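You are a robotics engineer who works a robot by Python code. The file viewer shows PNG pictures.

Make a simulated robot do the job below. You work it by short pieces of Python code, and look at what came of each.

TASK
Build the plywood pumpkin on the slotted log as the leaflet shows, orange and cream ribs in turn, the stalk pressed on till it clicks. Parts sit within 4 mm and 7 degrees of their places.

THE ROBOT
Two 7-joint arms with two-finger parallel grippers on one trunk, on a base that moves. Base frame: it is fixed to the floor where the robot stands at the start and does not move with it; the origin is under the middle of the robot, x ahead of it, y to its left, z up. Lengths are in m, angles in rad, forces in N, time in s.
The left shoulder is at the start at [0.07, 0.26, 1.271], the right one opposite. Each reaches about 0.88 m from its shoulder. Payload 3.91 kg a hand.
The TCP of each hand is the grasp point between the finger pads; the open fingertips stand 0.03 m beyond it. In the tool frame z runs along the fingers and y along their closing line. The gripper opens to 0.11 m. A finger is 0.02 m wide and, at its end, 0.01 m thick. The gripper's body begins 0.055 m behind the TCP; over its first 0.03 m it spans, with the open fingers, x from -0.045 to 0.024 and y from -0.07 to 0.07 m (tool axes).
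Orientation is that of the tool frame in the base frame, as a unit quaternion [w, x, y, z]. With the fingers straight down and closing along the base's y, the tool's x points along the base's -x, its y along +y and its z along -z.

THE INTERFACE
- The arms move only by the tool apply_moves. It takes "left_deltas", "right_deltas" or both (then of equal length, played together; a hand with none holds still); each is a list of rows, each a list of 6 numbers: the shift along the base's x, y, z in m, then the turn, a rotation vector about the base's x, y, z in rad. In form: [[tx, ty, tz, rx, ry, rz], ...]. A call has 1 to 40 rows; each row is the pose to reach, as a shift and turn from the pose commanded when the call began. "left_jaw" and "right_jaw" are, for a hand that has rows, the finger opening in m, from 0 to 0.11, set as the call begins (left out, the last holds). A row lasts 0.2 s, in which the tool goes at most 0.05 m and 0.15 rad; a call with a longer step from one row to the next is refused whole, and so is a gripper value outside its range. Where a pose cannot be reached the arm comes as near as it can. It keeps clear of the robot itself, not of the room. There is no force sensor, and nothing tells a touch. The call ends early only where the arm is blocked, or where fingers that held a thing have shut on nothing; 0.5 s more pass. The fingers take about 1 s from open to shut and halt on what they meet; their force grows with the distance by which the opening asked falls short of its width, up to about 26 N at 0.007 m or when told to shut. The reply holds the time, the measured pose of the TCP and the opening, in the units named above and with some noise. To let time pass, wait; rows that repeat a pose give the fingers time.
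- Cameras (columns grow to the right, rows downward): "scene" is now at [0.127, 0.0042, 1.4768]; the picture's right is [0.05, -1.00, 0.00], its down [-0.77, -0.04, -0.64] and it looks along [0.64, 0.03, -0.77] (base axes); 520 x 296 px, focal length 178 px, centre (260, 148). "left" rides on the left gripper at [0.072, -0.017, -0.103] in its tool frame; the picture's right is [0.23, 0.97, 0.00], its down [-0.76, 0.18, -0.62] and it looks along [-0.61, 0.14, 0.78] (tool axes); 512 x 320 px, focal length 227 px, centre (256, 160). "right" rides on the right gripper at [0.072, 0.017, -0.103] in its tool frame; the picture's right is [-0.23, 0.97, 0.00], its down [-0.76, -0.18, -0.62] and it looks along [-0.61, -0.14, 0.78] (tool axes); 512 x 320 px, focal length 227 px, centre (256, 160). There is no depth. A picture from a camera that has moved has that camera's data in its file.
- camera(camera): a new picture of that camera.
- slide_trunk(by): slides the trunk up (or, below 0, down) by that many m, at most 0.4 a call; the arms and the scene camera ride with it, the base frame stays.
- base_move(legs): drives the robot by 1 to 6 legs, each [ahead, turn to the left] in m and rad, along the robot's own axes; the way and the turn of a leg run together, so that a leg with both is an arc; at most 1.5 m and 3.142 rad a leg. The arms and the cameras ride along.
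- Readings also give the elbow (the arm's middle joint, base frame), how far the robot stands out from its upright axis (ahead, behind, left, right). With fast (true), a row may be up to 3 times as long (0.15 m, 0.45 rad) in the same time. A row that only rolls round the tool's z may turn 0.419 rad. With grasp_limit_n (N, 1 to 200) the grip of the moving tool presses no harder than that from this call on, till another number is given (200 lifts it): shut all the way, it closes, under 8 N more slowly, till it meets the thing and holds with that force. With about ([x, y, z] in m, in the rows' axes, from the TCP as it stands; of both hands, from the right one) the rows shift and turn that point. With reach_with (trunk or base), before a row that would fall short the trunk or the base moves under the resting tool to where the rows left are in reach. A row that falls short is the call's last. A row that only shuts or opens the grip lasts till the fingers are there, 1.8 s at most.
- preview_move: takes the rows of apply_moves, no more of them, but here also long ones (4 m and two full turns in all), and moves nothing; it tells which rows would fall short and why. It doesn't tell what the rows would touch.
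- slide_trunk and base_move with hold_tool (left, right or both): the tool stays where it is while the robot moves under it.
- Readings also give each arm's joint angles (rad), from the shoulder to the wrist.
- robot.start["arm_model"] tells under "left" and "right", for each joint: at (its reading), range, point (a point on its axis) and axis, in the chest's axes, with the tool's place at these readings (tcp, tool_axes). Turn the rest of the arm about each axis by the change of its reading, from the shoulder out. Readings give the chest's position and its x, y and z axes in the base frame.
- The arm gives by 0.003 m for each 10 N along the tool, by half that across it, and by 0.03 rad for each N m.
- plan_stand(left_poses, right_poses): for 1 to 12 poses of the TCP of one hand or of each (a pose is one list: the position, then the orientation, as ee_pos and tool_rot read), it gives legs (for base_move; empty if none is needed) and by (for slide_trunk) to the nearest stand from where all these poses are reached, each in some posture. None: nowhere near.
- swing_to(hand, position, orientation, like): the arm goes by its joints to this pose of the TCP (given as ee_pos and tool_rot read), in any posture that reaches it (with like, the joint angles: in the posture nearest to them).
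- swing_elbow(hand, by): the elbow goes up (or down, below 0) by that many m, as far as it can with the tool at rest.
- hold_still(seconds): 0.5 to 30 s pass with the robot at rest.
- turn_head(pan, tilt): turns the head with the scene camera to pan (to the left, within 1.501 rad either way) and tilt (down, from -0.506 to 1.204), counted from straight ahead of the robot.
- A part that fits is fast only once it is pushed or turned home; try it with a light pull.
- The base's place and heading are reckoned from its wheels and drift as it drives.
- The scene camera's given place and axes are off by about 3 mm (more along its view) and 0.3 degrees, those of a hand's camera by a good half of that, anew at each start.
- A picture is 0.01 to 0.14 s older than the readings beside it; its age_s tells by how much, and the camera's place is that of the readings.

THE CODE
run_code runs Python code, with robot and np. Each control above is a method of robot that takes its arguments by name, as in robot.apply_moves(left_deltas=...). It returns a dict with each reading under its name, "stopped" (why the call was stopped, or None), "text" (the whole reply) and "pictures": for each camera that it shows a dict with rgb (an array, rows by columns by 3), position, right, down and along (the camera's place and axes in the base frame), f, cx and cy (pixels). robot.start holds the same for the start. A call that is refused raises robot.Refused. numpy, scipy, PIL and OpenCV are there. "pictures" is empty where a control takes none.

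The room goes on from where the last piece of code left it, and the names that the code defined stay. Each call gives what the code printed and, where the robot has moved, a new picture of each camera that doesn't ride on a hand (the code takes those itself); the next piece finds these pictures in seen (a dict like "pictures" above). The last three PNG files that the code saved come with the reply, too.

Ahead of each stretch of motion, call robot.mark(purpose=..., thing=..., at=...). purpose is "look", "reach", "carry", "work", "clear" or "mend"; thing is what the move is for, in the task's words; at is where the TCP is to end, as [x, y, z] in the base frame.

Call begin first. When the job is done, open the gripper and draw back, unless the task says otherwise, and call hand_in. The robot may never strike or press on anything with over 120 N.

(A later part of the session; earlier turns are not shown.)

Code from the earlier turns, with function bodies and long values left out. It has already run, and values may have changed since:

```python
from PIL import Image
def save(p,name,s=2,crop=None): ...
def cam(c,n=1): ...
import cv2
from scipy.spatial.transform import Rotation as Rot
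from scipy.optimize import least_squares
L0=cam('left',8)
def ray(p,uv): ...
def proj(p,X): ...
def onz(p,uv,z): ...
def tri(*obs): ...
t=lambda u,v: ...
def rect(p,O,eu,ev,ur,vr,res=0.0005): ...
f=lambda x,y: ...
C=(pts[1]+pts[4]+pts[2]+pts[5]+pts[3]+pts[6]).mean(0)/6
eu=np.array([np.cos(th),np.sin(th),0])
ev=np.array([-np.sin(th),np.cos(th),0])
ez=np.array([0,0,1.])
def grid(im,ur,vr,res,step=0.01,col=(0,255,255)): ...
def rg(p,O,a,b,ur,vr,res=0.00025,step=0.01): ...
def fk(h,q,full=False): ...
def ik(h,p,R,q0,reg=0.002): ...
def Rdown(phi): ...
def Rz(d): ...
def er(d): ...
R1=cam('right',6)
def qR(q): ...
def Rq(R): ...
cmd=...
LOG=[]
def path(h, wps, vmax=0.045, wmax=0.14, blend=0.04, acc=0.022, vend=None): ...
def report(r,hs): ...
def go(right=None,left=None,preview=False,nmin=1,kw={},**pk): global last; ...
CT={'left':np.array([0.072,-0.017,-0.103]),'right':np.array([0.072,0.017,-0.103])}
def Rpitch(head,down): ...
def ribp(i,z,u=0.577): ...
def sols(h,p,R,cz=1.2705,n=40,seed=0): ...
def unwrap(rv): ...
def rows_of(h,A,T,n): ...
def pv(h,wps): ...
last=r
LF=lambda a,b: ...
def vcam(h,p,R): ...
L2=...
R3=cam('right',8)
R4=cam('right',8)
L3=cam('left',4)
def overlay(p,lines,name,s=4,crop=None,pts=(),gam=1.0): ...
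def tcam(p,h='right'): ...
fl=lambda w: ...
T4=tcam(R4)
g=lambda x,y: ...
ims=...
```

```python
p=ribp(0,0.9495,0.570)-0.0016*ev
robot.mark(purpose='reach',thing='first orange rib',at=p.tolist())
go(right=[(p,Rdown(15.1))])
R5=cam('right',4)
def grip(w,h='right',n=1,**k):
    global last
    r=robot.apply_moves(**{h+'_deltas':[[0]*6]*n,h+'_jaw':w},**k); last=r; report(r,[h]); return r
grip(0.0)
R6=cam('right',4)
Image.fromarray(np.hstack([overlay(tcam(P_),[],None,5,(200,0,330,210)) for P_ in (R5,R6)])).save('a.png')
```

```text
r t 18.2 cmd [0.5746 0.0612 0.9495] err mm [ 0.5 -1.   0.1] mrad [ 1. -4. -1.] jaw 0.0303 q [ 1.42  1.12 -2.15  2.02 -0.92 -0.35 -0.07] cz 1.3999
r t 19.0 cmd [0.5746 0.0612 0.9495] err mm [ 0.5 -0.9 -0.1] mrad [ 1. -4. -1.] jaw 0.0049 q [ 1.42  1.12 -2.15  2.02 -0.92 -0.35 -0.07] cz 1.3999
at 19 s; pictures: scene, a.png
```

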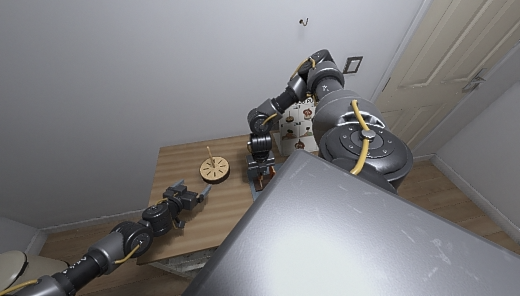

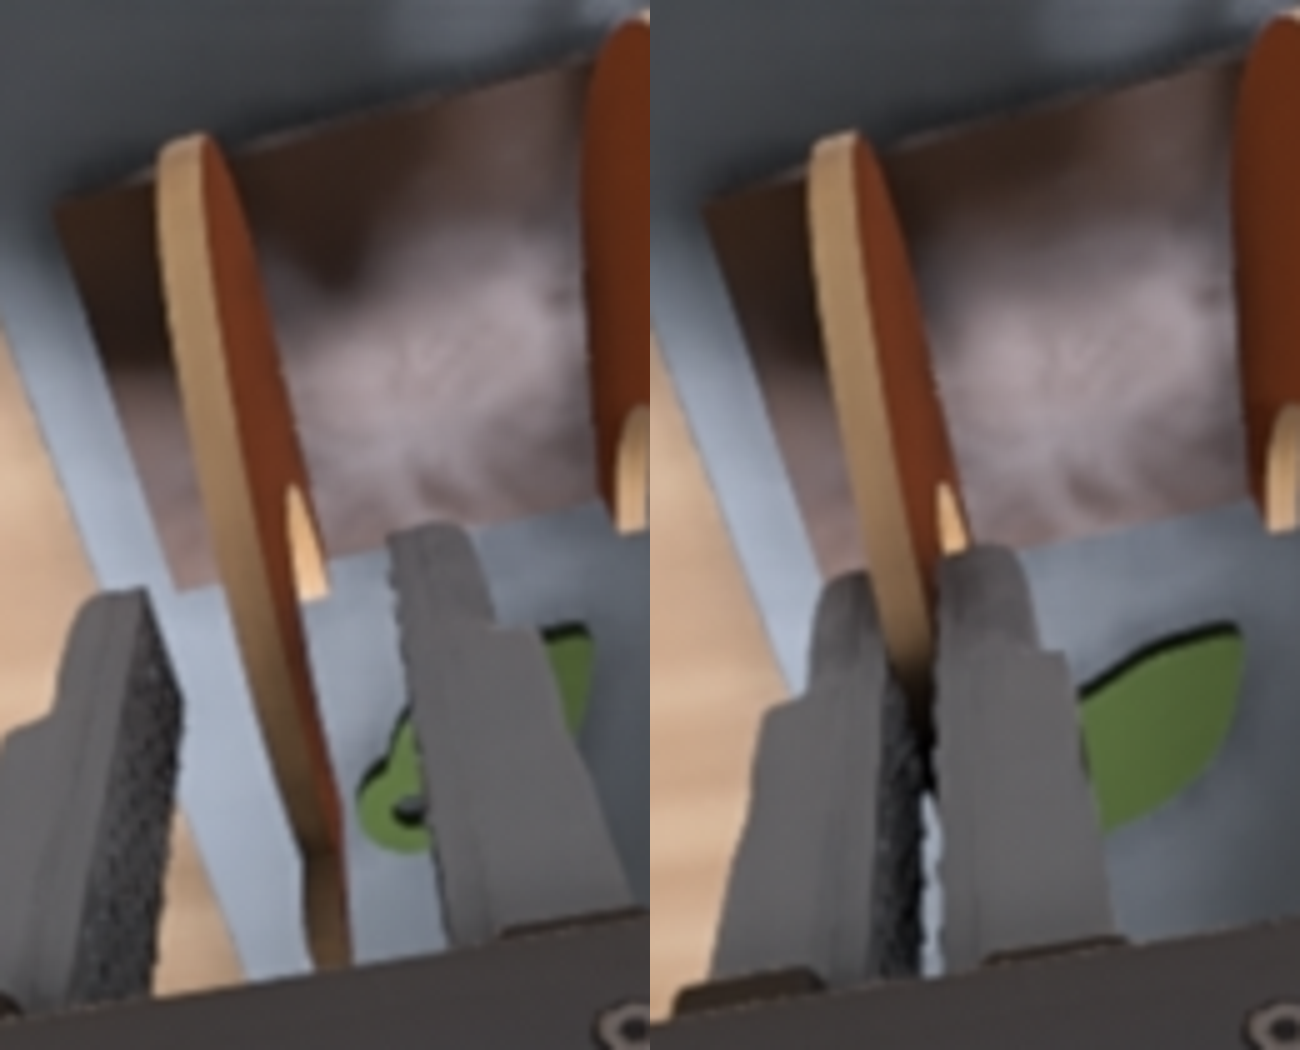

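```python
def slotp(a,z,r=0.042): return np.r_[C[:2],0]+r*er(a)+z*ez
a=-76.6
robot.mark(purpose='carry',thing='first orange rib',at=slotp(a,0.970).tolist())
p0=cmd['right'][0]
go(right=[(p0+0.055*ez,None),(slotp(a,1.01,0.06),Rdown(a+5)),(slotp(a,0.995),Rdown(a))],acc=0.012)
R7=cam('right',6); L7=cam('left',6)
save(R7,'a.png',3); save(L7,'b.png',7,(130,0,335,180))
Image.fromarray(rg(L7,np.r_[C[:2],0]+0.0025*er(a-90),er(a),ez,(-0.02,0.11),(1.04,0.85),0.0002)).save('c.png')
```

```text
r t 22.8 cmd [0.6613 0.2531 0.995 ] err mm [ 0.1 -0.4  1.3] mrad [ 5. -7. -1.] jaw 0.0049 q [ 1.44  0.73 -1.87  1.36 -1.17 -0.02  1.37] cz 1.4018
at 23 s; pictures: scene, a.png, b.png, c.png
```

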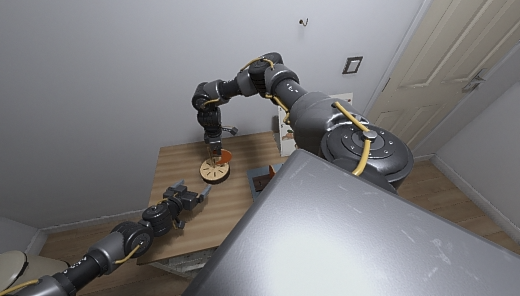

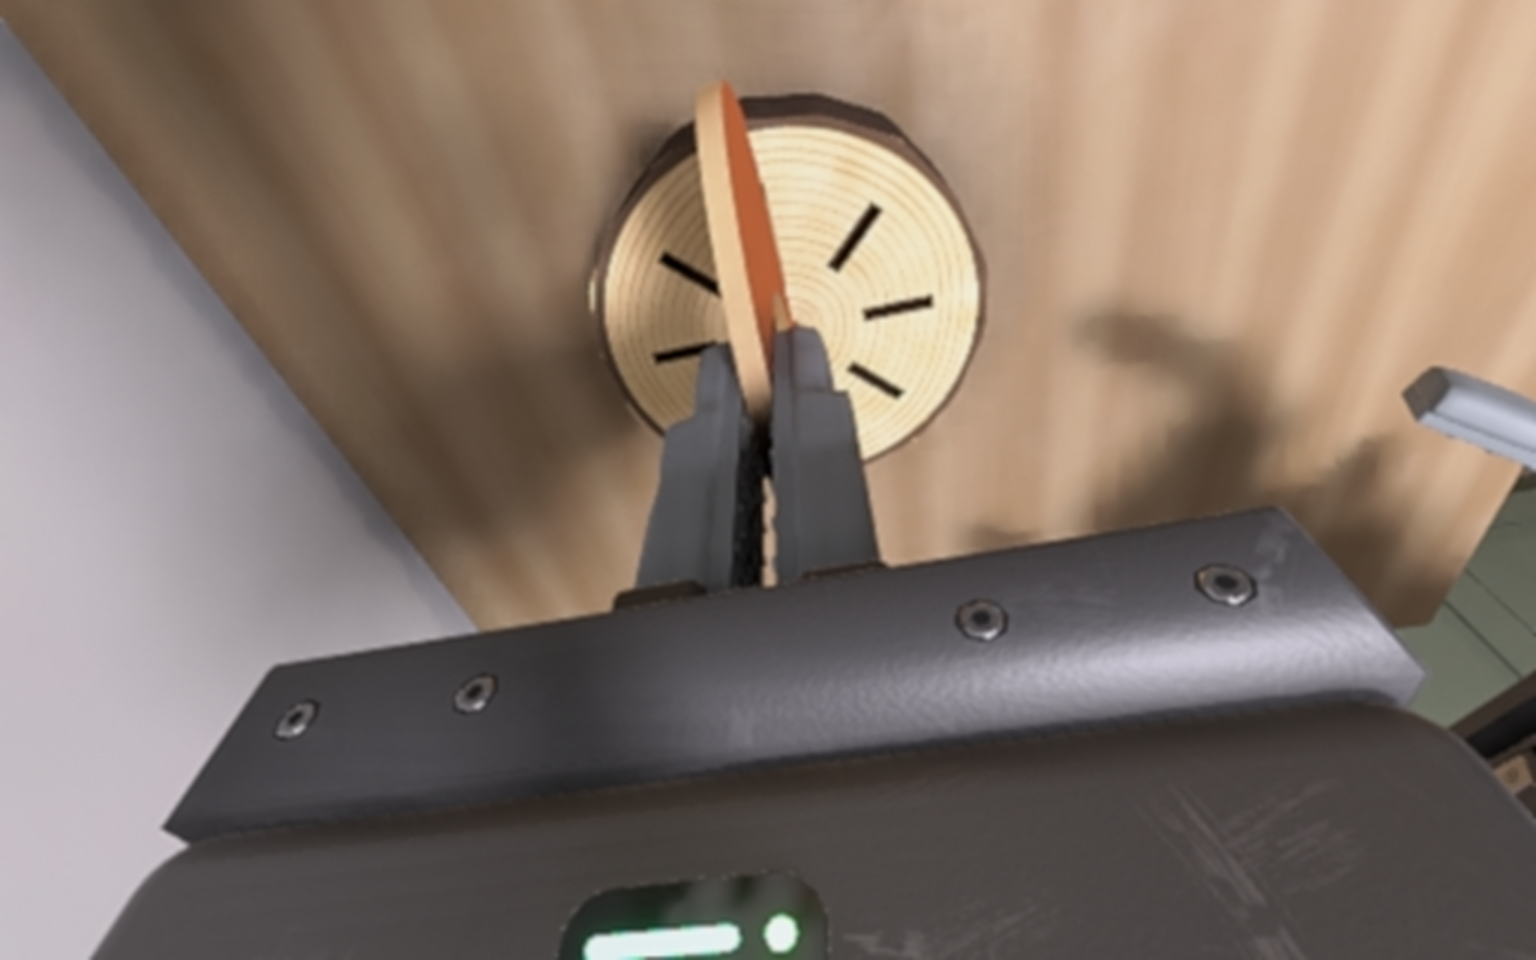

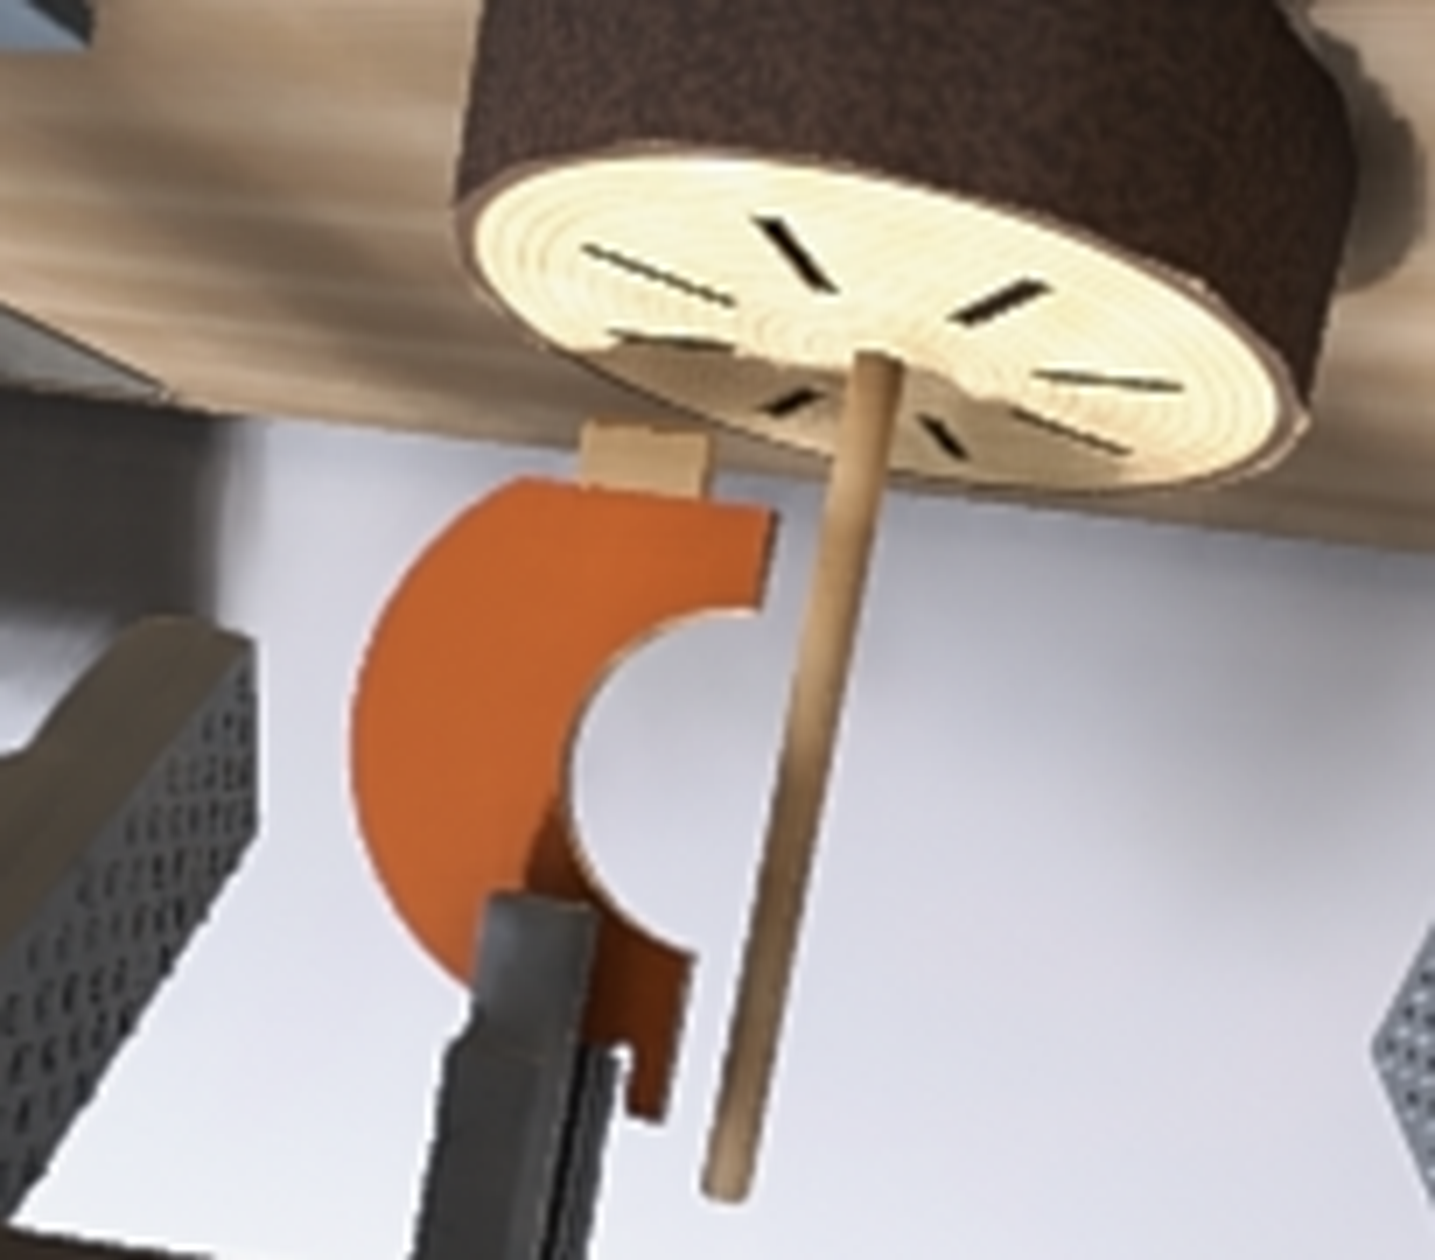

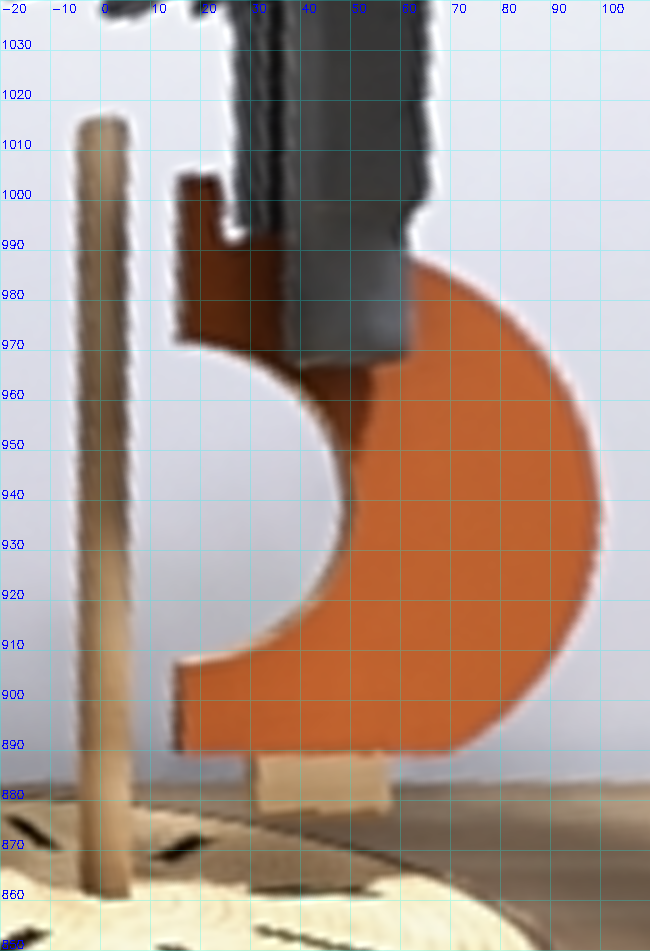

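```python
from scipy.ndimage import map_coordinates, gaussian_filter1d
ZL=0.862; A0=13.4; C0=np.r_[C[:2],0]
def meas(p,img,X,Tn,N,rng=2.5,sign=1):
    # edge at X, tangent Tn, N points to the side where img is higher (sign=1); sign=0: any colour edge
    uv=proj(p,X); tt=proj(p,X+1e-4*Tn)-uv; tt/=np.linalg.norm(tt,axis=1)[:,None]; n=np.c_[-tt[:,1],tt[:,0]]
    n*=np.sign(((proj(p,X+1e-4*N)-uv)*n).sum(1))[:,None]
    s=np.arange(-rng-1,rng+1.01,0.125); ch=img.reshape(img.shape[0],img.shape[1],-1); gs=[]
    for c in range(ch.shape[2]):
        pr=0
        for k in (-0.7,0,0.7):
            q=uv[:,None]+s[None,:,None]*n[:,None]+k*tt[:,None]-0.5
            pr=pr+map_coordinates(ch[...,c],[q[...,1],q[...,0]],order=1,mode='nearest')/3
        gs.append(gaussian_filter1d(pr,3,axis=1,order=1)*8)
    gr=gs[0]*sign if sign else np.linalg.norm(gs,axis=0)
    gm=np.where(np.abs(s)<=rng,gr,-1e9); i=gm.argmax(1); st=gm.max(1)
    w=np.clip(gr-0.5*st[:,None],0,None)*(np.abs(s[None]-s[i][:,None])<=1.5); off=(w*s).sum(1)/(w.sum(1)+1e-9)
    return uv+off[:,None]*n,n,np.where(np.abs(s[i])<rng-0.1,st,0)
def adj(p,x,piv=None):
    piv=C0+ZL*ez if piv is None else piv
    R=Rot.from_rotvec(x[3:6]).as_matrix(); q=dict(p); q['position']=R@(p['position']-piv)+piv+x[:3]
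    for k in ['right','down','along']: q[k]=R@p[k]
    return q
RD=0.0695
def logmodel(w=0.005,r0=0.029,r1=0.055):
    X=[];T_=[];N=[];K=[]
    for k in range(8):
        e=er(A0+45*k); l=er(A0+45*k+90)
        for r_ in np.linspace(r0+0.003,r1-0.003,9):
            for s in (1,-1): X.append(r_*e+s*w/2*l);T_.append(e);N.append(s*l);K.append(0)
        for y in (-0.0007,0,0.0007):
            X+=[r0*e+y*l,r1*e+y*l];T_+=[l,l];N+=[-e,e];K+=[1,1]
    for a_ in np.arange(0,360,5): X.append(RD*er(a_));T_.append(er(a_+90));N.append(-er(a_));K.append(2)
    return np.array(X)+C0+ZL*ez,np.array(T_),np.array(N),np.array(K)
def fitlog(p,vis=None,srot=0.003,sz=0.002,verbose=True):
    X,T_,N,K=logmodel(); img=p['rgb'].astype(float)[...,1]; x=np.zeros(9)
    for rng in (3,2,1.3):
        q=adj(p,x); m,n,st=meas(q,img,X+N*x[6+K][:,None],T_,N,rng); ok=st>22
        inside=np.stack([map_coordinates(p['rgb'][...,c].astype(float),(m-1.8*n-0.5).T[::-1],order=1) for c in range(3)],1)
        if vis is not None: ok&=vis(q,X)&((K==2)|(inside[:,0]<110))
        def res(x): return np.r_[((proj(adj(p,x),X+N*x[6+K][:,None])-m)*n).sum(1)[ok]/np.where(K==2,0.6,0.3)[ok],x[:2]/0.004,x[2]/sz,x[3:5]/srot,x[5]/0.01,x[6:]/0.002]
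        s=least_squares(res,x,loss='soft_l1',x_scale=0.001); x=s.x
    if verbose: print('logfit n',[int((ok&(K==k)).sum()) for k in range(3)],'med',np.median(np.abs(s.fun)).round(2),'x',(x*1000).round(2))
    q=adj(p,x); q['pts']=m[ok]; return q
def slotlines(w=0.005,r0=0.029,r1=0.055):
    return [[C0+ZL*ez+r_*er(A0+45*k)+s*w/2*er(A0+45*k+90) for r_,s in [(r0,1),(r1,1),(r1,-1),(r0,-1),(r0,1)]] for k in range(8)]
hm=np.ones((320,512),np.uint8)
cv2.fillPoly(hm,[(np.array([(690,75),(732,70),(775,190),(803,318),(830,320),(860,390),(890,560),(1290,495),(1536,800),(1536,960),(0,960),(270,660),(630,590),(660,420),(690,340),(715,335),(690,170)])/3).astype(np.int32)],0)
def vis_hand(q,X):
    uv=np.clip(proj(q,X),0,[511,319]).astype(int); return hm[uv[:,1],uv[:,0]]>0
F0=fitlog(L0); F2=fitlog(L2); FL=fitlog(L7); FR=fitlog(R7,vis_hand)
overlay(FR,slotlines(),'a.png',9,(190,20,335,165),FR['pts'])
overlay(FL,slotlines()+[[C0+ZL*ez,C0+1.0165*ez]],'b.png',7,(170,0,335,180),FL['pts'])
Image.fromarray(rg(FL,C0+0.0025*er(a-90),er(a),ez,(-0.01,0.08),(0.915,0.85),0.00007,0.005)).save('c.png')
```

```text
logfit n [142, 45, 70] med 0.26 x [-0.98 -0.11  1.95 -0.   -2.6  -1.45 -0.3   0.01 -1.78]
logfit n [144, 48, 70] med 0.44 x [-1.93  1.86  1.93  3.67  0.88  3.75 -0.04  0.63 -1.97]
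logfit n [139, 48, 69] med 0.43 x [-1.79  2.09  1.74  3.85  1.12  4.42 -0.04  0.56 -1.93]
logfit n [76, 22, 51] med 0.21 x [-1.63 -2.17  4.27  0.02 -1.94  1.24 -0.38 -0.08 -1.8 ]
at 23 s; pictures: a.png, b.png, c.png
```

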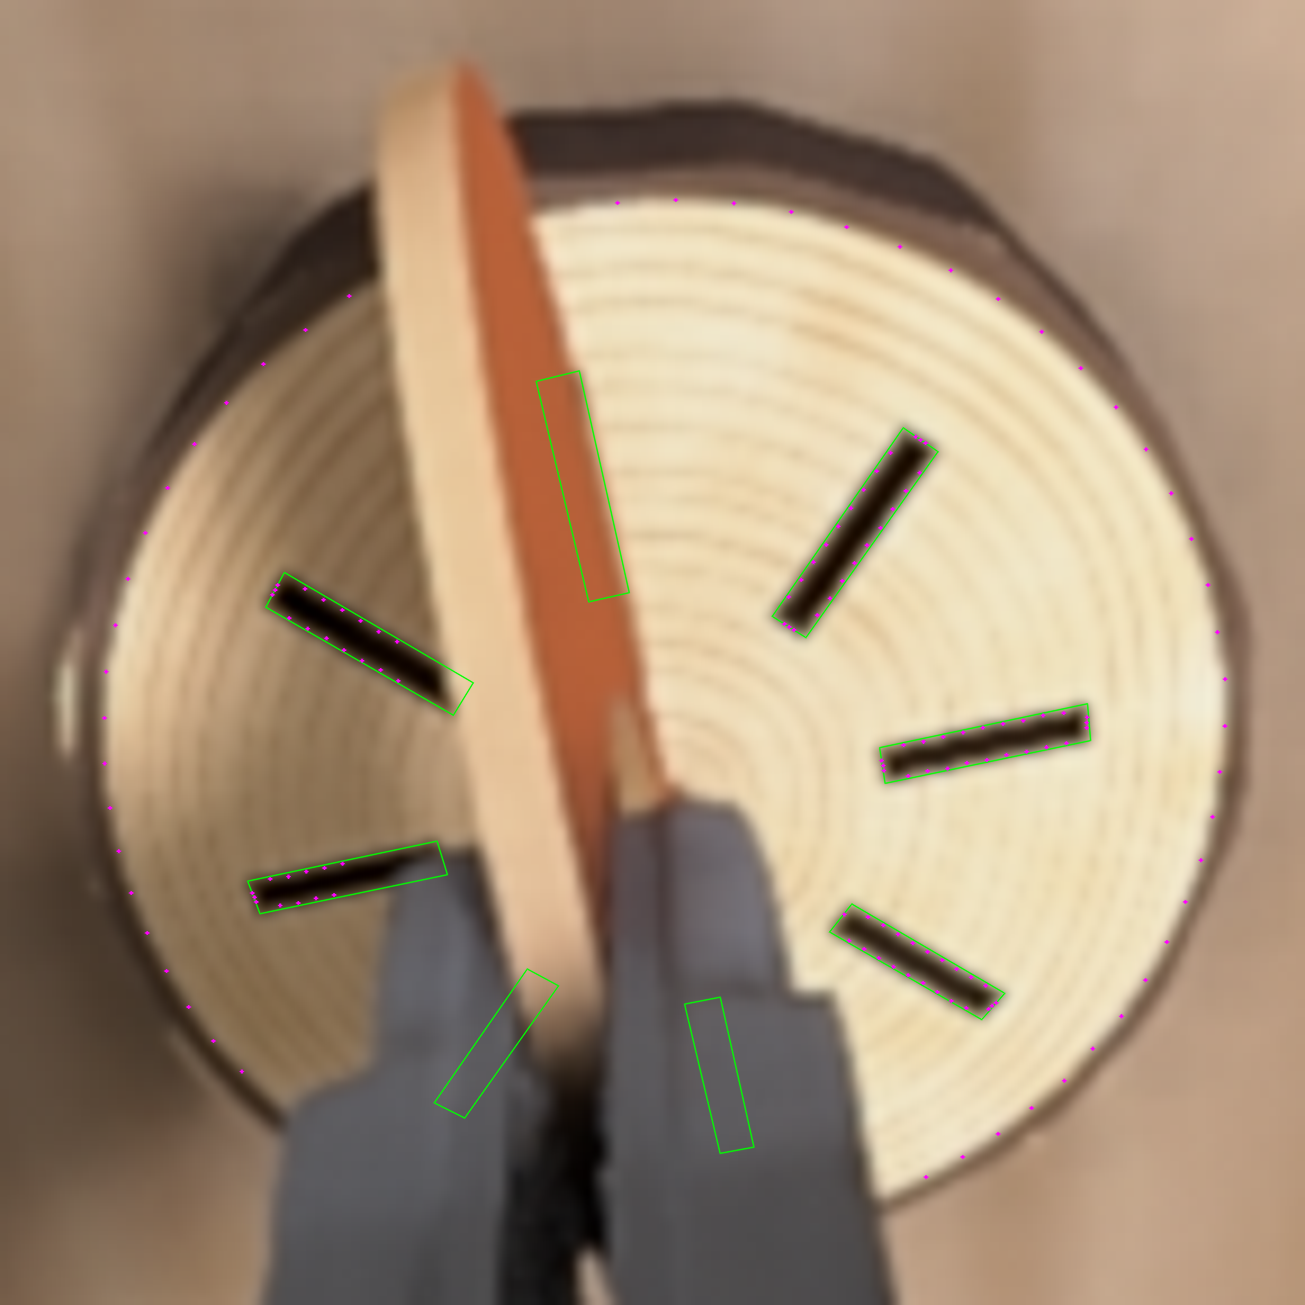

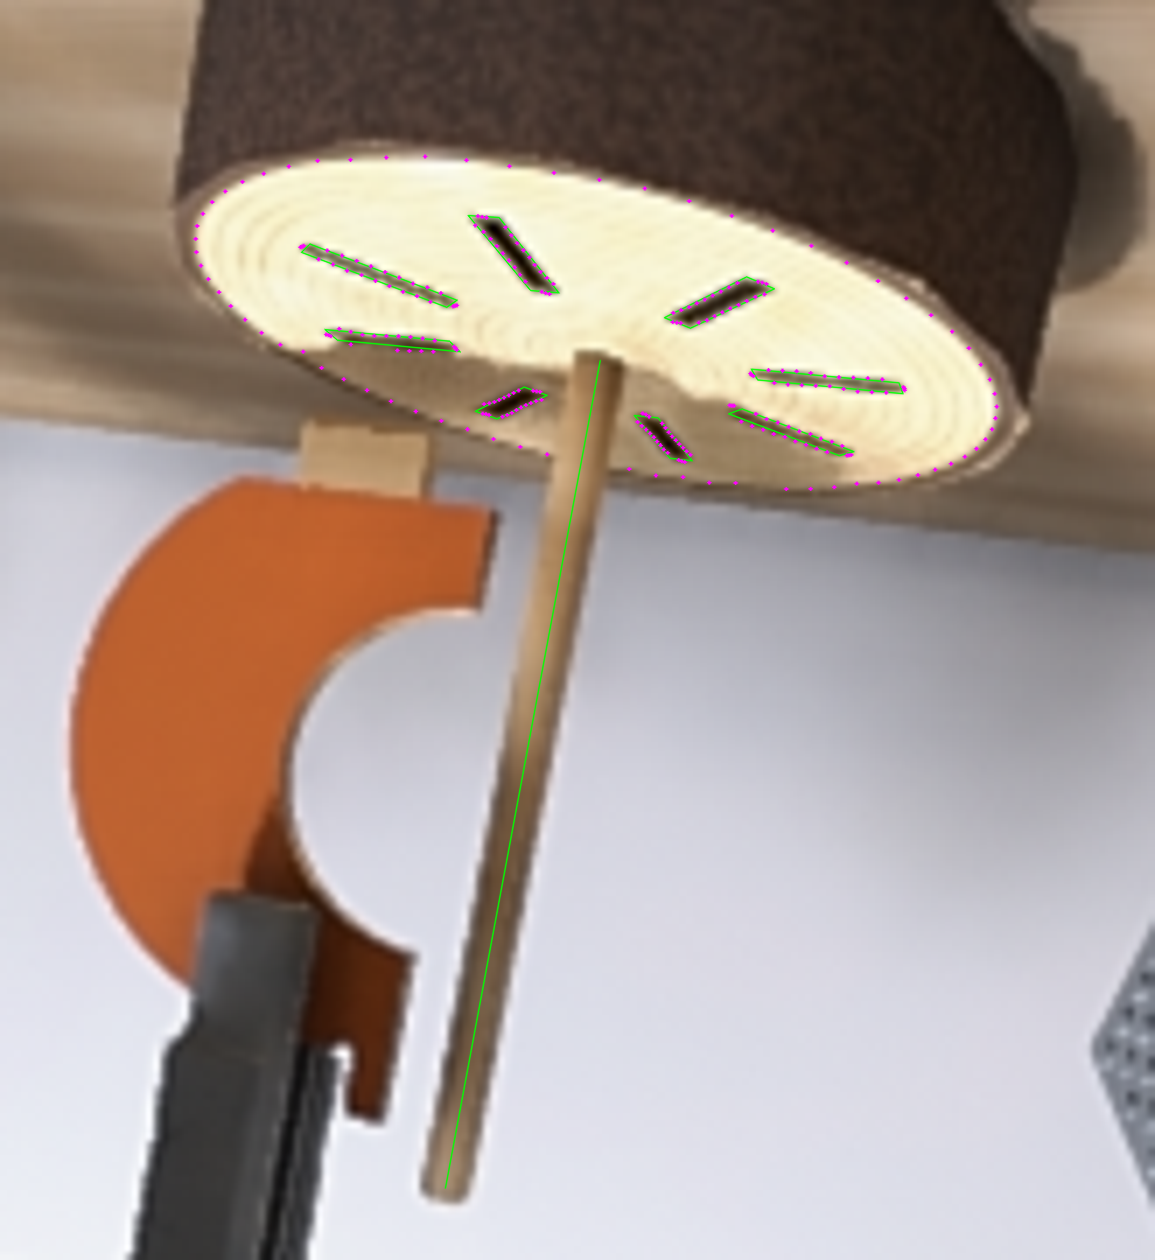

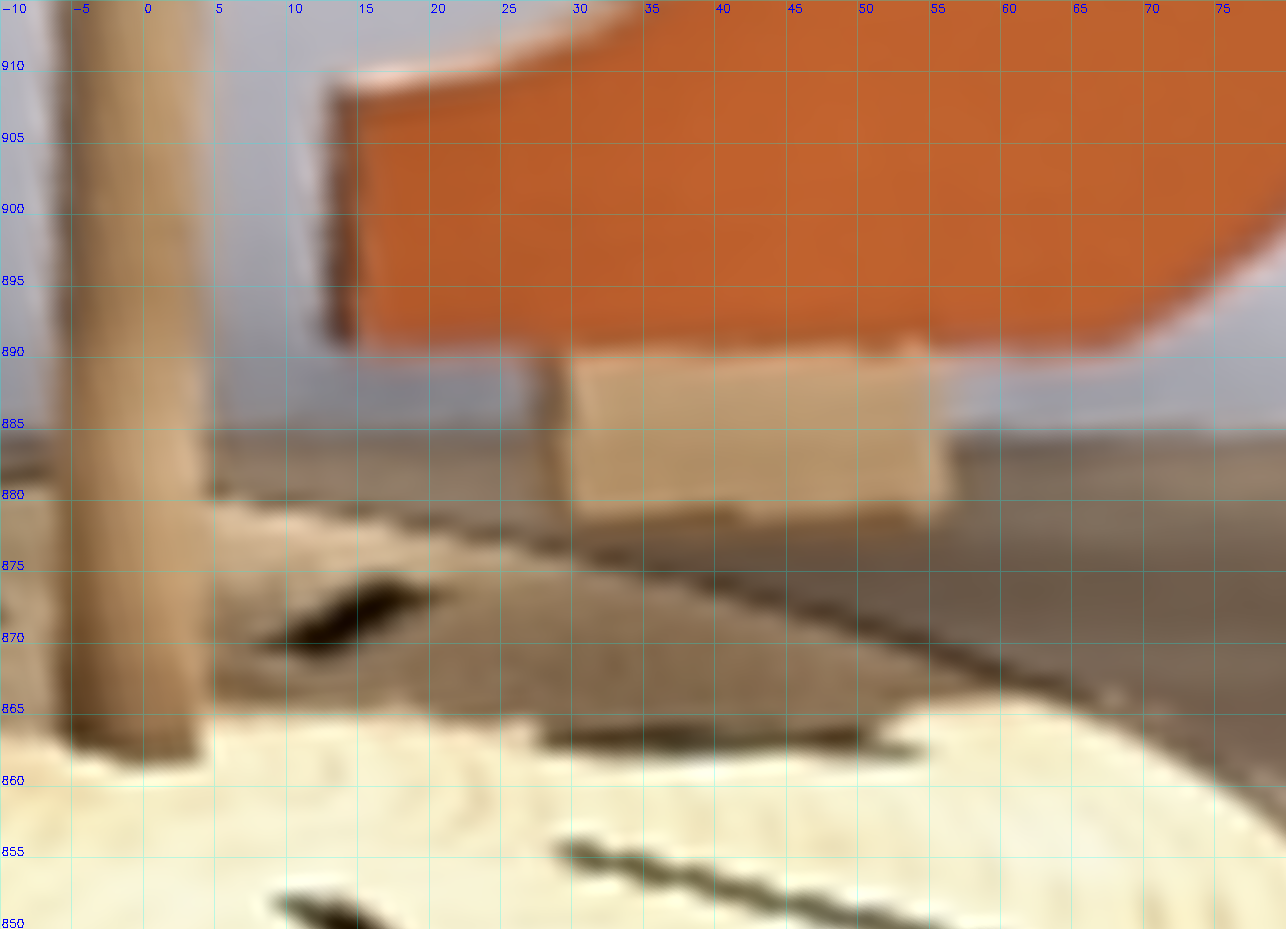

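```python
RD=0.0713
def ribframe(a,y):
    # rib coords: (radial from tab centre, lateral to camera side, height over rib foot); y: shift of tab root and small turns
    B=np.c_[er(a),er(a-90),ez]; R=Rot.from_rotvec(y[3]*er(a)+y[4]*er(a-90)+y[5]*ez).as_matrix()
    return C0+ZL*ez+B@(np.array([0.042,0,0])+y[:3]),R@B
# outline from the side view
y0=np.array([0.001,0.0005,0.0285,0,0,0]); O,B=ribframe(a,y0)
def ell(e,ph): 
    P_=np.c_[e[0]+e[2]*np.cos(ph),0*ph,e[1]+e[3]*np.sin(ph)]; T_=np.c_[-e[2]*np.sin(ph),0*ph,e[3]*np.cos(ph)]; T_/=np.linalg.norm(T_,axis=1)[:,None]
    return P_,T_,np.c_[T_[:,2],0*ph,-T_[:,0]]
def fitell(e,ph,side):
    for rng in (3,2,1.5):
        P_,T_,N=ell(e,ph); P_[:,1]=side; m,n,st=meas(FL,FL['rgb'].astype(float),O+P_@B.T,T_@B.T,N@B.T,rng,0)
        s=least_squares(lambda e:((proj(FL,O+(ell(e,ph)[0]+[0,side,0])@B.T)-m)*n).sum(1)[st>10],e,loss='soft_l1',f_scale=0.3); e=s.x
    print(e,np.abs(s.fun).mean(),np.abs(s.fun).max()); return e
EO=fitell([-0.005,0.05,0.06,0.054],np.radians(np.linspace(-55,62,50)),0.0025)
EI=fitell([-0.029,0.05,0.033,0.032],np.radians(np.linspace(-60,80,40)),-0.0025)
for uv in [(540,245),(560,310),(640,645),(660,740)]:
    X=onz(FR,(190+uv[0]/9,20+uv[1]/9),0.8905)-C0; print('bottom edge r,lat',X@er(a),X@er(a-90))
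save(L7,'a.png',3)
```

```text
[-0.0078  0.0483  0.0628  0.0562] 0.04733000799614537 0.1459316418318802
[-0.0256  0.0505  0.0317  0.0321] 0.1387353955882542 0.5586575422479959
bottom edge r,lat 0.07448128662832194 0.0035648858561693458
bottom edge r,lat 0.06841298101786976 0.00405647893473397
bottom edge r,lat 0.03373122836986713 0.0044890585587092765
bottom edge r,lat 0.022580358469515196 0.004338214952488421
at 23 s; pictures: a.png
```

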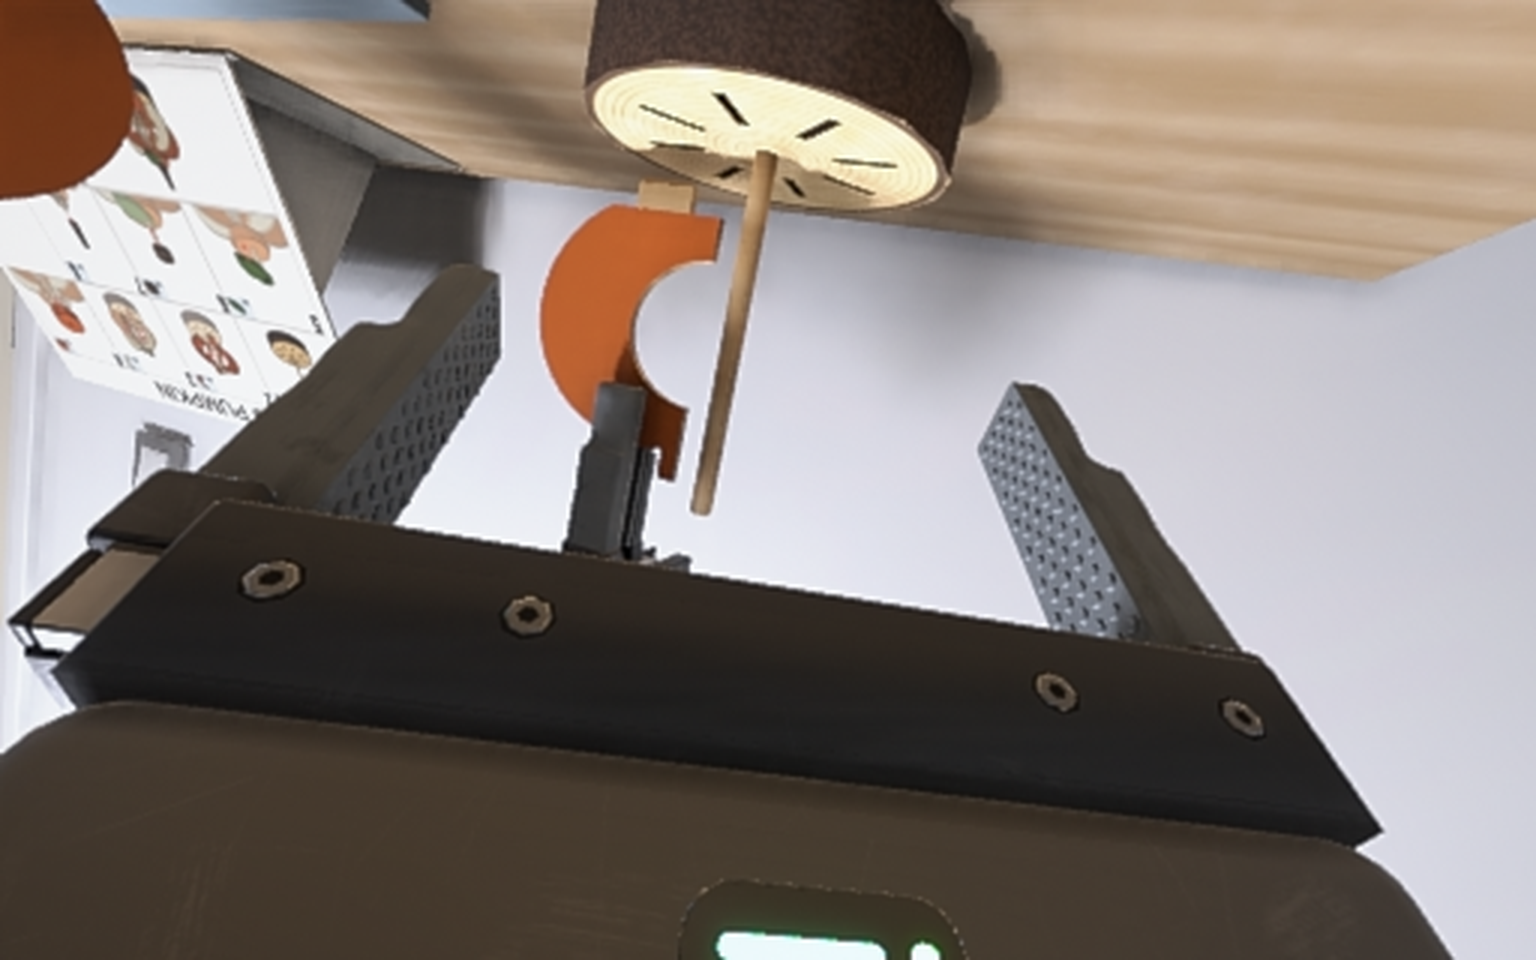

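```python
y0=np.array([0.0,0.0017,0.0289,0,0,0]); O,B=ribframe(a,y0)
EO=fitell(EO,np.radians(np.linspace(-55,62,50)),0.0025)
EI=fitell(EI,np.radians(np.linspace(-60,80,40)),-0.0025)
def seg(p0,p1,n):
    p0=np.array(p0,float);p1=np.array(p1,float); P_=p0+np.linspace(0,1,n)[:,None]*(p1-p0); T_=np.tile((p1-p0)/np.linalg.norm(p1-p0),(n,1))
    return P_,T_,np.c_[T_[:,2],0*T_[:,0],-T_[:,0]]
def ells(e,d0,d1,n,side):
    P_,T_,N=ell(e,np.radians(np.linspace(d0,d1,n))); P_[:,1]=side; return P_,T_,N
cat=lambda L:[np.vstack(z) for z in zip(*L)]
HT=0.0025
def riblines(a,y):
    O,B=ribframe(a,y); out=[]
    for s in (HT,-HT):
        l=np.vstack([[[-0.0283,s,0],[-0.013,s,0],[-0.013,s,-0.012],[0.013,s,-0.012],[0.013,s,0]],ells(EO,-59.3,100,40,s)[0],[[-0.021,s,0.116],[-0.0283,s,0.116]],ells(EI,92,-92,30,s)[0],[[-0.0283,s,0]]]); out.append(O+l@B.T)
    return out
def fitrib(a,y,FR,FL=None,sig=(0.004,0.004,0.002,0.01,0.006,0.02),Lparts=None):
    y0=np.array(y,float); y=y0.copy()
    for rng in (3.5,2,1.3):
        O,B=ribframe(a,y); obs=[]
        c=B.T@(FR['position']-O); ph=np.radians(np.linspace(-30,40,300)); P_,T_,N=ell(EO,ph); i=np.abs(((P_-c)*N).sum(1)).argmin()
        tip=(P_[i]+np.outer(np.linspace(-0.0012,0.0012,6),[0,1,0]),np.tile([0,1.,0],(6,1)),np.tile(N[i],(6,1)))
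        sets=[(FR,cat([ells(EO,12,62,20,HT),ells(EO,12,62,20,-HT),ells(EO,-55,-25,8,HT),seg([0.022,HT,0],[0.019,HT,0],3),seg([-0.016,HT,0],[-0.025,HT,0],8),tip]))]
        if FL is not None:
            c=B.T@(FL['position']-O); P_,T_,N=ells(EO,-50,55,30,0); P_[:,1]=-HT*np.sign(c[1])*np.sign(((c-P_)*N).sum(1))
            P2,T2,N2=ells(EI,-50,70,16,0); P2[:,1]=HT*np.sign(c[1])*np.sign(((c-P2)*N2).sum(1))
            sets.append((FL,cat([(P_,T_,N)]+([(P2,T2,N2)] if Lparts!='outer' else []))))
        for q,(P_,T_,N) in sets:
            m,n,st=meas(q,q['rgb'].astype(float),O+P_@B.T,T_@B.T,N@B.T,rng,0); ok=st>5; obs.append((q,P_[ok],m[ok],n[ok]))
        def res(y):
            O,B=ribframe(a,y); return np.concatenate([((proj(q,O+P_@B.T)-m)*n).sum(1)/0.25 for q,P_,m,n in obs]+[(y-y0)/sig])
        s=least_squares(res,y,loss='cauchy' if rng<3 else 'soft_l1',x_scale=0.001); y=s.x
    O,B=ribframe(a,y); tb=O+B@[0,0,-0.012]-slotp(a,ZL)
    print('rib y',(y*1000).round(2),'med',np.median(np.abs(s.fun)).round(2),'n',[len(o[1]) for o in obs],'tab bottom r,lat,z',np.round([tb@er(a)*1000,tb@er(a-90)*1000,tb[2]*1000],2))
    return y,tb,obs
y,tb,obs=fitrib(a,y0,FR); y,tb,obs=fitrib(a,y0,FR,FL)
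i1=overlay(FR,riblines(a,y),None,8,(210,15,290,135),obs[0][2]); i2=overlay(FL,riblines(a,y)+slotlines(),None,8,(170,40,270,160),obs[1][2])
Image.fromarray(np.hstack([i1,i2])).save('a.png')
```

```text
[-0.0075  0.048   0.0625  0.056 ] 0.047357502147443074 0.1462435139726891
[-0.0251  0.0501  0.0315  0.0319] 0.13862063227499513 0.5672809682714988
rib y [ 0.91  2.44 38.7  10.68 -0.33  1.74] med 0.24 n [62] tab bottom r,lat,z [ 0.91  2.31 26.7 ]
rib y [-0.3   1.74 28.9   4.44 -0.18 -0.91] med 0.44 n [64, 46] tab bottom r,lat,z [-0.3   1.69 16.9 ]
at 23 s; pictures: a.png
```

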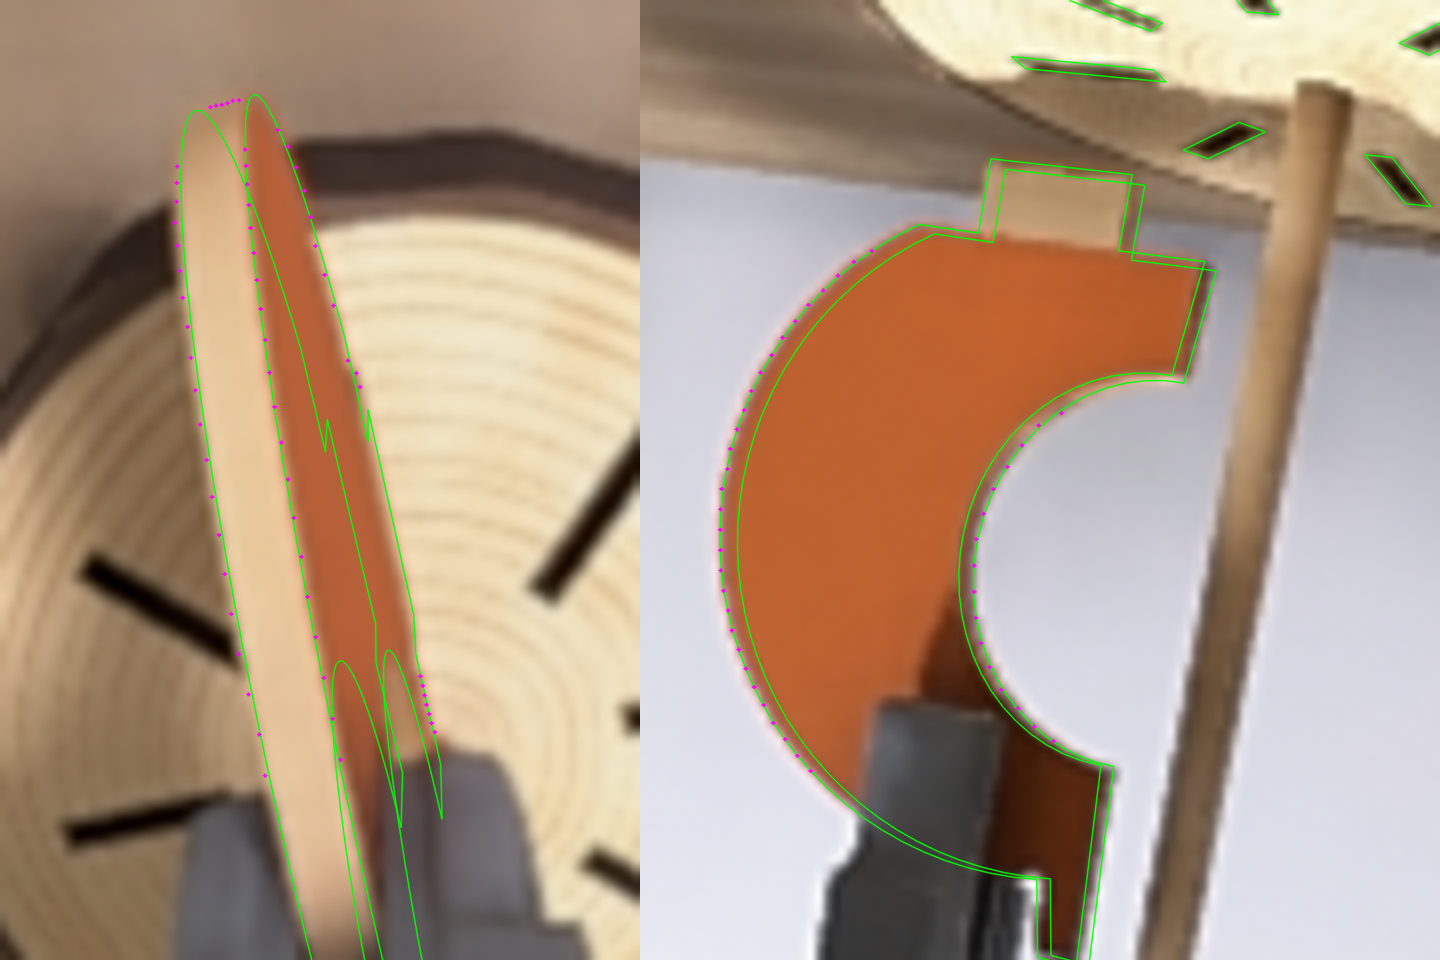

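```python
def fitrib(a,y,FR,FL=None,sig=(0.004,0.004,0.0015,0.01,0.005,0.02),Lparts=None):
    y0=np.r_[y[:6],0.3,0.1]; y=y0.copy(); sig=np.r_[sig,0.3,0.2]
    for rng in (3.5,2,1.3):
        O,B=ribframe(a,y); obs=[]
        c=B.T@(FR['position']-O); ph=np.radians(np.linspace(-30,40,300)); P_,T_,N=ell(EO,ph); i=np.abs(((P_-c)*N).sum(1)).argmin()
        tip=(P_[i]+np.outer(np.linspace(-0.0012,0.0012,6),[0,1,0]),np.tile([0,1.,0],(6,1)),np.tile(N[i],(6,1)))
        b1=list(ells(EO,12,62,20,HT)); b1[2]=np.tile([0,1.,0],(20,1)); b2=list(ells(EO,12,62,20,-HT)); b2[2]=np.tile([0,-1.,0],(20,1))
        sets=[(FR,cat([b1,b2,ells(EO,-55,-25,8,HT),seg([0.022,HT,0],[0.019,HT,0],3),seg([-0.016,HT,0],[-0.025,HT,0],8),tip]))]
        if FL is not None:
            c=B.T@(FL['position']-O); P_,T_,N=ells(EO,-50,55,30,0); P_[:,1]=-HT*np.sign(c[1])*np.sign(((c-P_)*N).sum(1))
            P2,T2,N2=ells(EI,-50,70,16,0); P2[:,1]=HT*np.sign(c[1])*np.sign(((c-P2)*N2).sum(1))
            sets.append((FL,cat([(P_,T_,N)]+([(P2,T2,N2)] if Lparts!='outer' else []))))
        for q,(P_,T_,N) in sets:
            m,n,st=meas(q,q['rgb'].astype(float),O+P_@B.T,T_@B.T,N@B.T,rng,0); ok=st>4; ix=np.arange(len(ok))
            bi=np.c_[(ix>=20)&(ix<40),ix<20]*(q is FR); obs.append((q,P_[ok],m[ok],n[ok],bi[ok]))
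        def res(y):
            O,B=ribframe(a,y); return np.concatenate([(((proj(q,O+P_@B.T)-m)*n).sum(1)+bi@y[6:])/0.3 for q,P_,m,n,bi in obs])
        def rob(y):
            r_=res(y); return np.r_[np.sign(r_)*(np.sqrt(np.log1p(r_**2)) if rng<3 else np.sqrt(2*(np.sqrt(1+r_**2)-1))),(y-y0)/sig]
        s=least_squares(rob,y,x_scale=[0.001]*6+[1,1]); y=s.x
    O,B=ribframe(a,y); tb=O+B@[0,0,-0.012]-slotp(a,ZL)
    print('rib y',(y[:6]*1000).round(2),y[6:].round(2),'med',np.median(np.abs(res(y))).round(2),'n',[len(o[1]) for o in obs],'TAB r,lat,z',np.round([tb@er(a)*1000,tb@er(a-90)*1000,tb[2]*1000],2))
    return y[:6],tb,obs
placed=[]
def occ(q,X,ribs):
    # true where the sight line from the camera to X passes no rib
    m=np.ones((640,1024),np.uint8)
    for a_,y_ in ribs:
        ls=riblines(a_,y_)
        for l in ls: l[:,2]=np.maximum(l[:,2],ZL)
        u=[np.round(proj(q,l)*2).astype(np.int32) for l in ls]
        for k in u: cv2.fillPoly(m,[k],0); cv2.polylines(m,[k],True,0,9)
        for k in range(len(u[0])-1): cv2.fillPoly(m,[np.array([u[0][k],u[0][k+1],u[1][k+1],u[1][k]])],0)
    uv=np.clip(proj(q,X)*2,0,[1023,639]).astype(int); return m[uv[:,1],uv[:,0]]>0
FLfix=dict(FL)
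def lcam(n=4):
    q=dict(FLfix); q['rgb']=cam('left',n)['rgb']; return q
ZSEAT=0.9661
def look(a,useL=True,Lparts=None,name='a.png'):
    global FR,FL,y,tb
    y0=np.array([0,0,cmd['right'][0][2]-ZSEAT,0,0,0]); ribs=[(b,np.zeros(6)) for b in placed]+[(a,y0)]
    FR=fitlog(cam('right',6),lambda q,X:vis_hand(q,X)&occ(q,X,ribs)); FL=lcam()
    y,tb,obs=fitrib(a,y0,FR)
    if useL: y,tb,obs=fitrib(a,y,FR,FL,Lparts=Lparts)
    i1=overlay(FR,riblines(a,y)+slotlines(),None,6,(185,10,340,165),np.vstack([obs[0][2],FR['pts']])); i2=overlay(FL,riblines(a,y)+slotlines(),None,6,(170,10,330,165),obs[1][2] if useL else ())
    Image.fromarray(np.hstack([i1,i2])).save(name)
y,tb,obs=fitrib(a,y0,FR); y,tb,obs=fitrib(a,y0,FR,FL)
go(right=[(cmd['right'][0]-tb+0.0025*ez,None)],acc=0.008)
look(a)
```

```text
rib y [-0.34  1.72 29.07  5.69 -0.02  1.02] [0.5  0.13] med 0.23 n [64] TAB r,lat,z [-0.34  1.65 17.07]
rib y [-0.31  1.74 28.86  5.31 -0.39  0.18] [0.56 0.08] med 0.25 n [64, 46] TAB r,lat,z [-0.32  1.67 16.86]
r t 23.8 cmd [0.663  0.2532 0.9806] err mm [0.1 0.4 0.2] mrad [ 5. -7. -1.] jaw 0.0049 q [ 1.42  0.72 -1.88  1.32 -1.14 -0.02  1.35] cz 1.4018
logfit n [75, 23, 52] med 0.21 x [-2.78 -3.17  4.55  0.23 -1.65  2.28 -0.34 -0.02 -0.03]
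rib y [-1.34 -0.38 14.65  6.58  0.35  1.83] [0.44 0.15] med 0.2 n [65] TAB r,lat,z [-1.34 -0.46  2.65]
rib y [-1.45 -0.47 13.34  5.58  0.39  0.78] [0.53 0.13] med 0.23 n [65, 45] TAB r,lat,z [-1.44 -0.54  1.34]
at 24 s; pictures: scene, a.png
```

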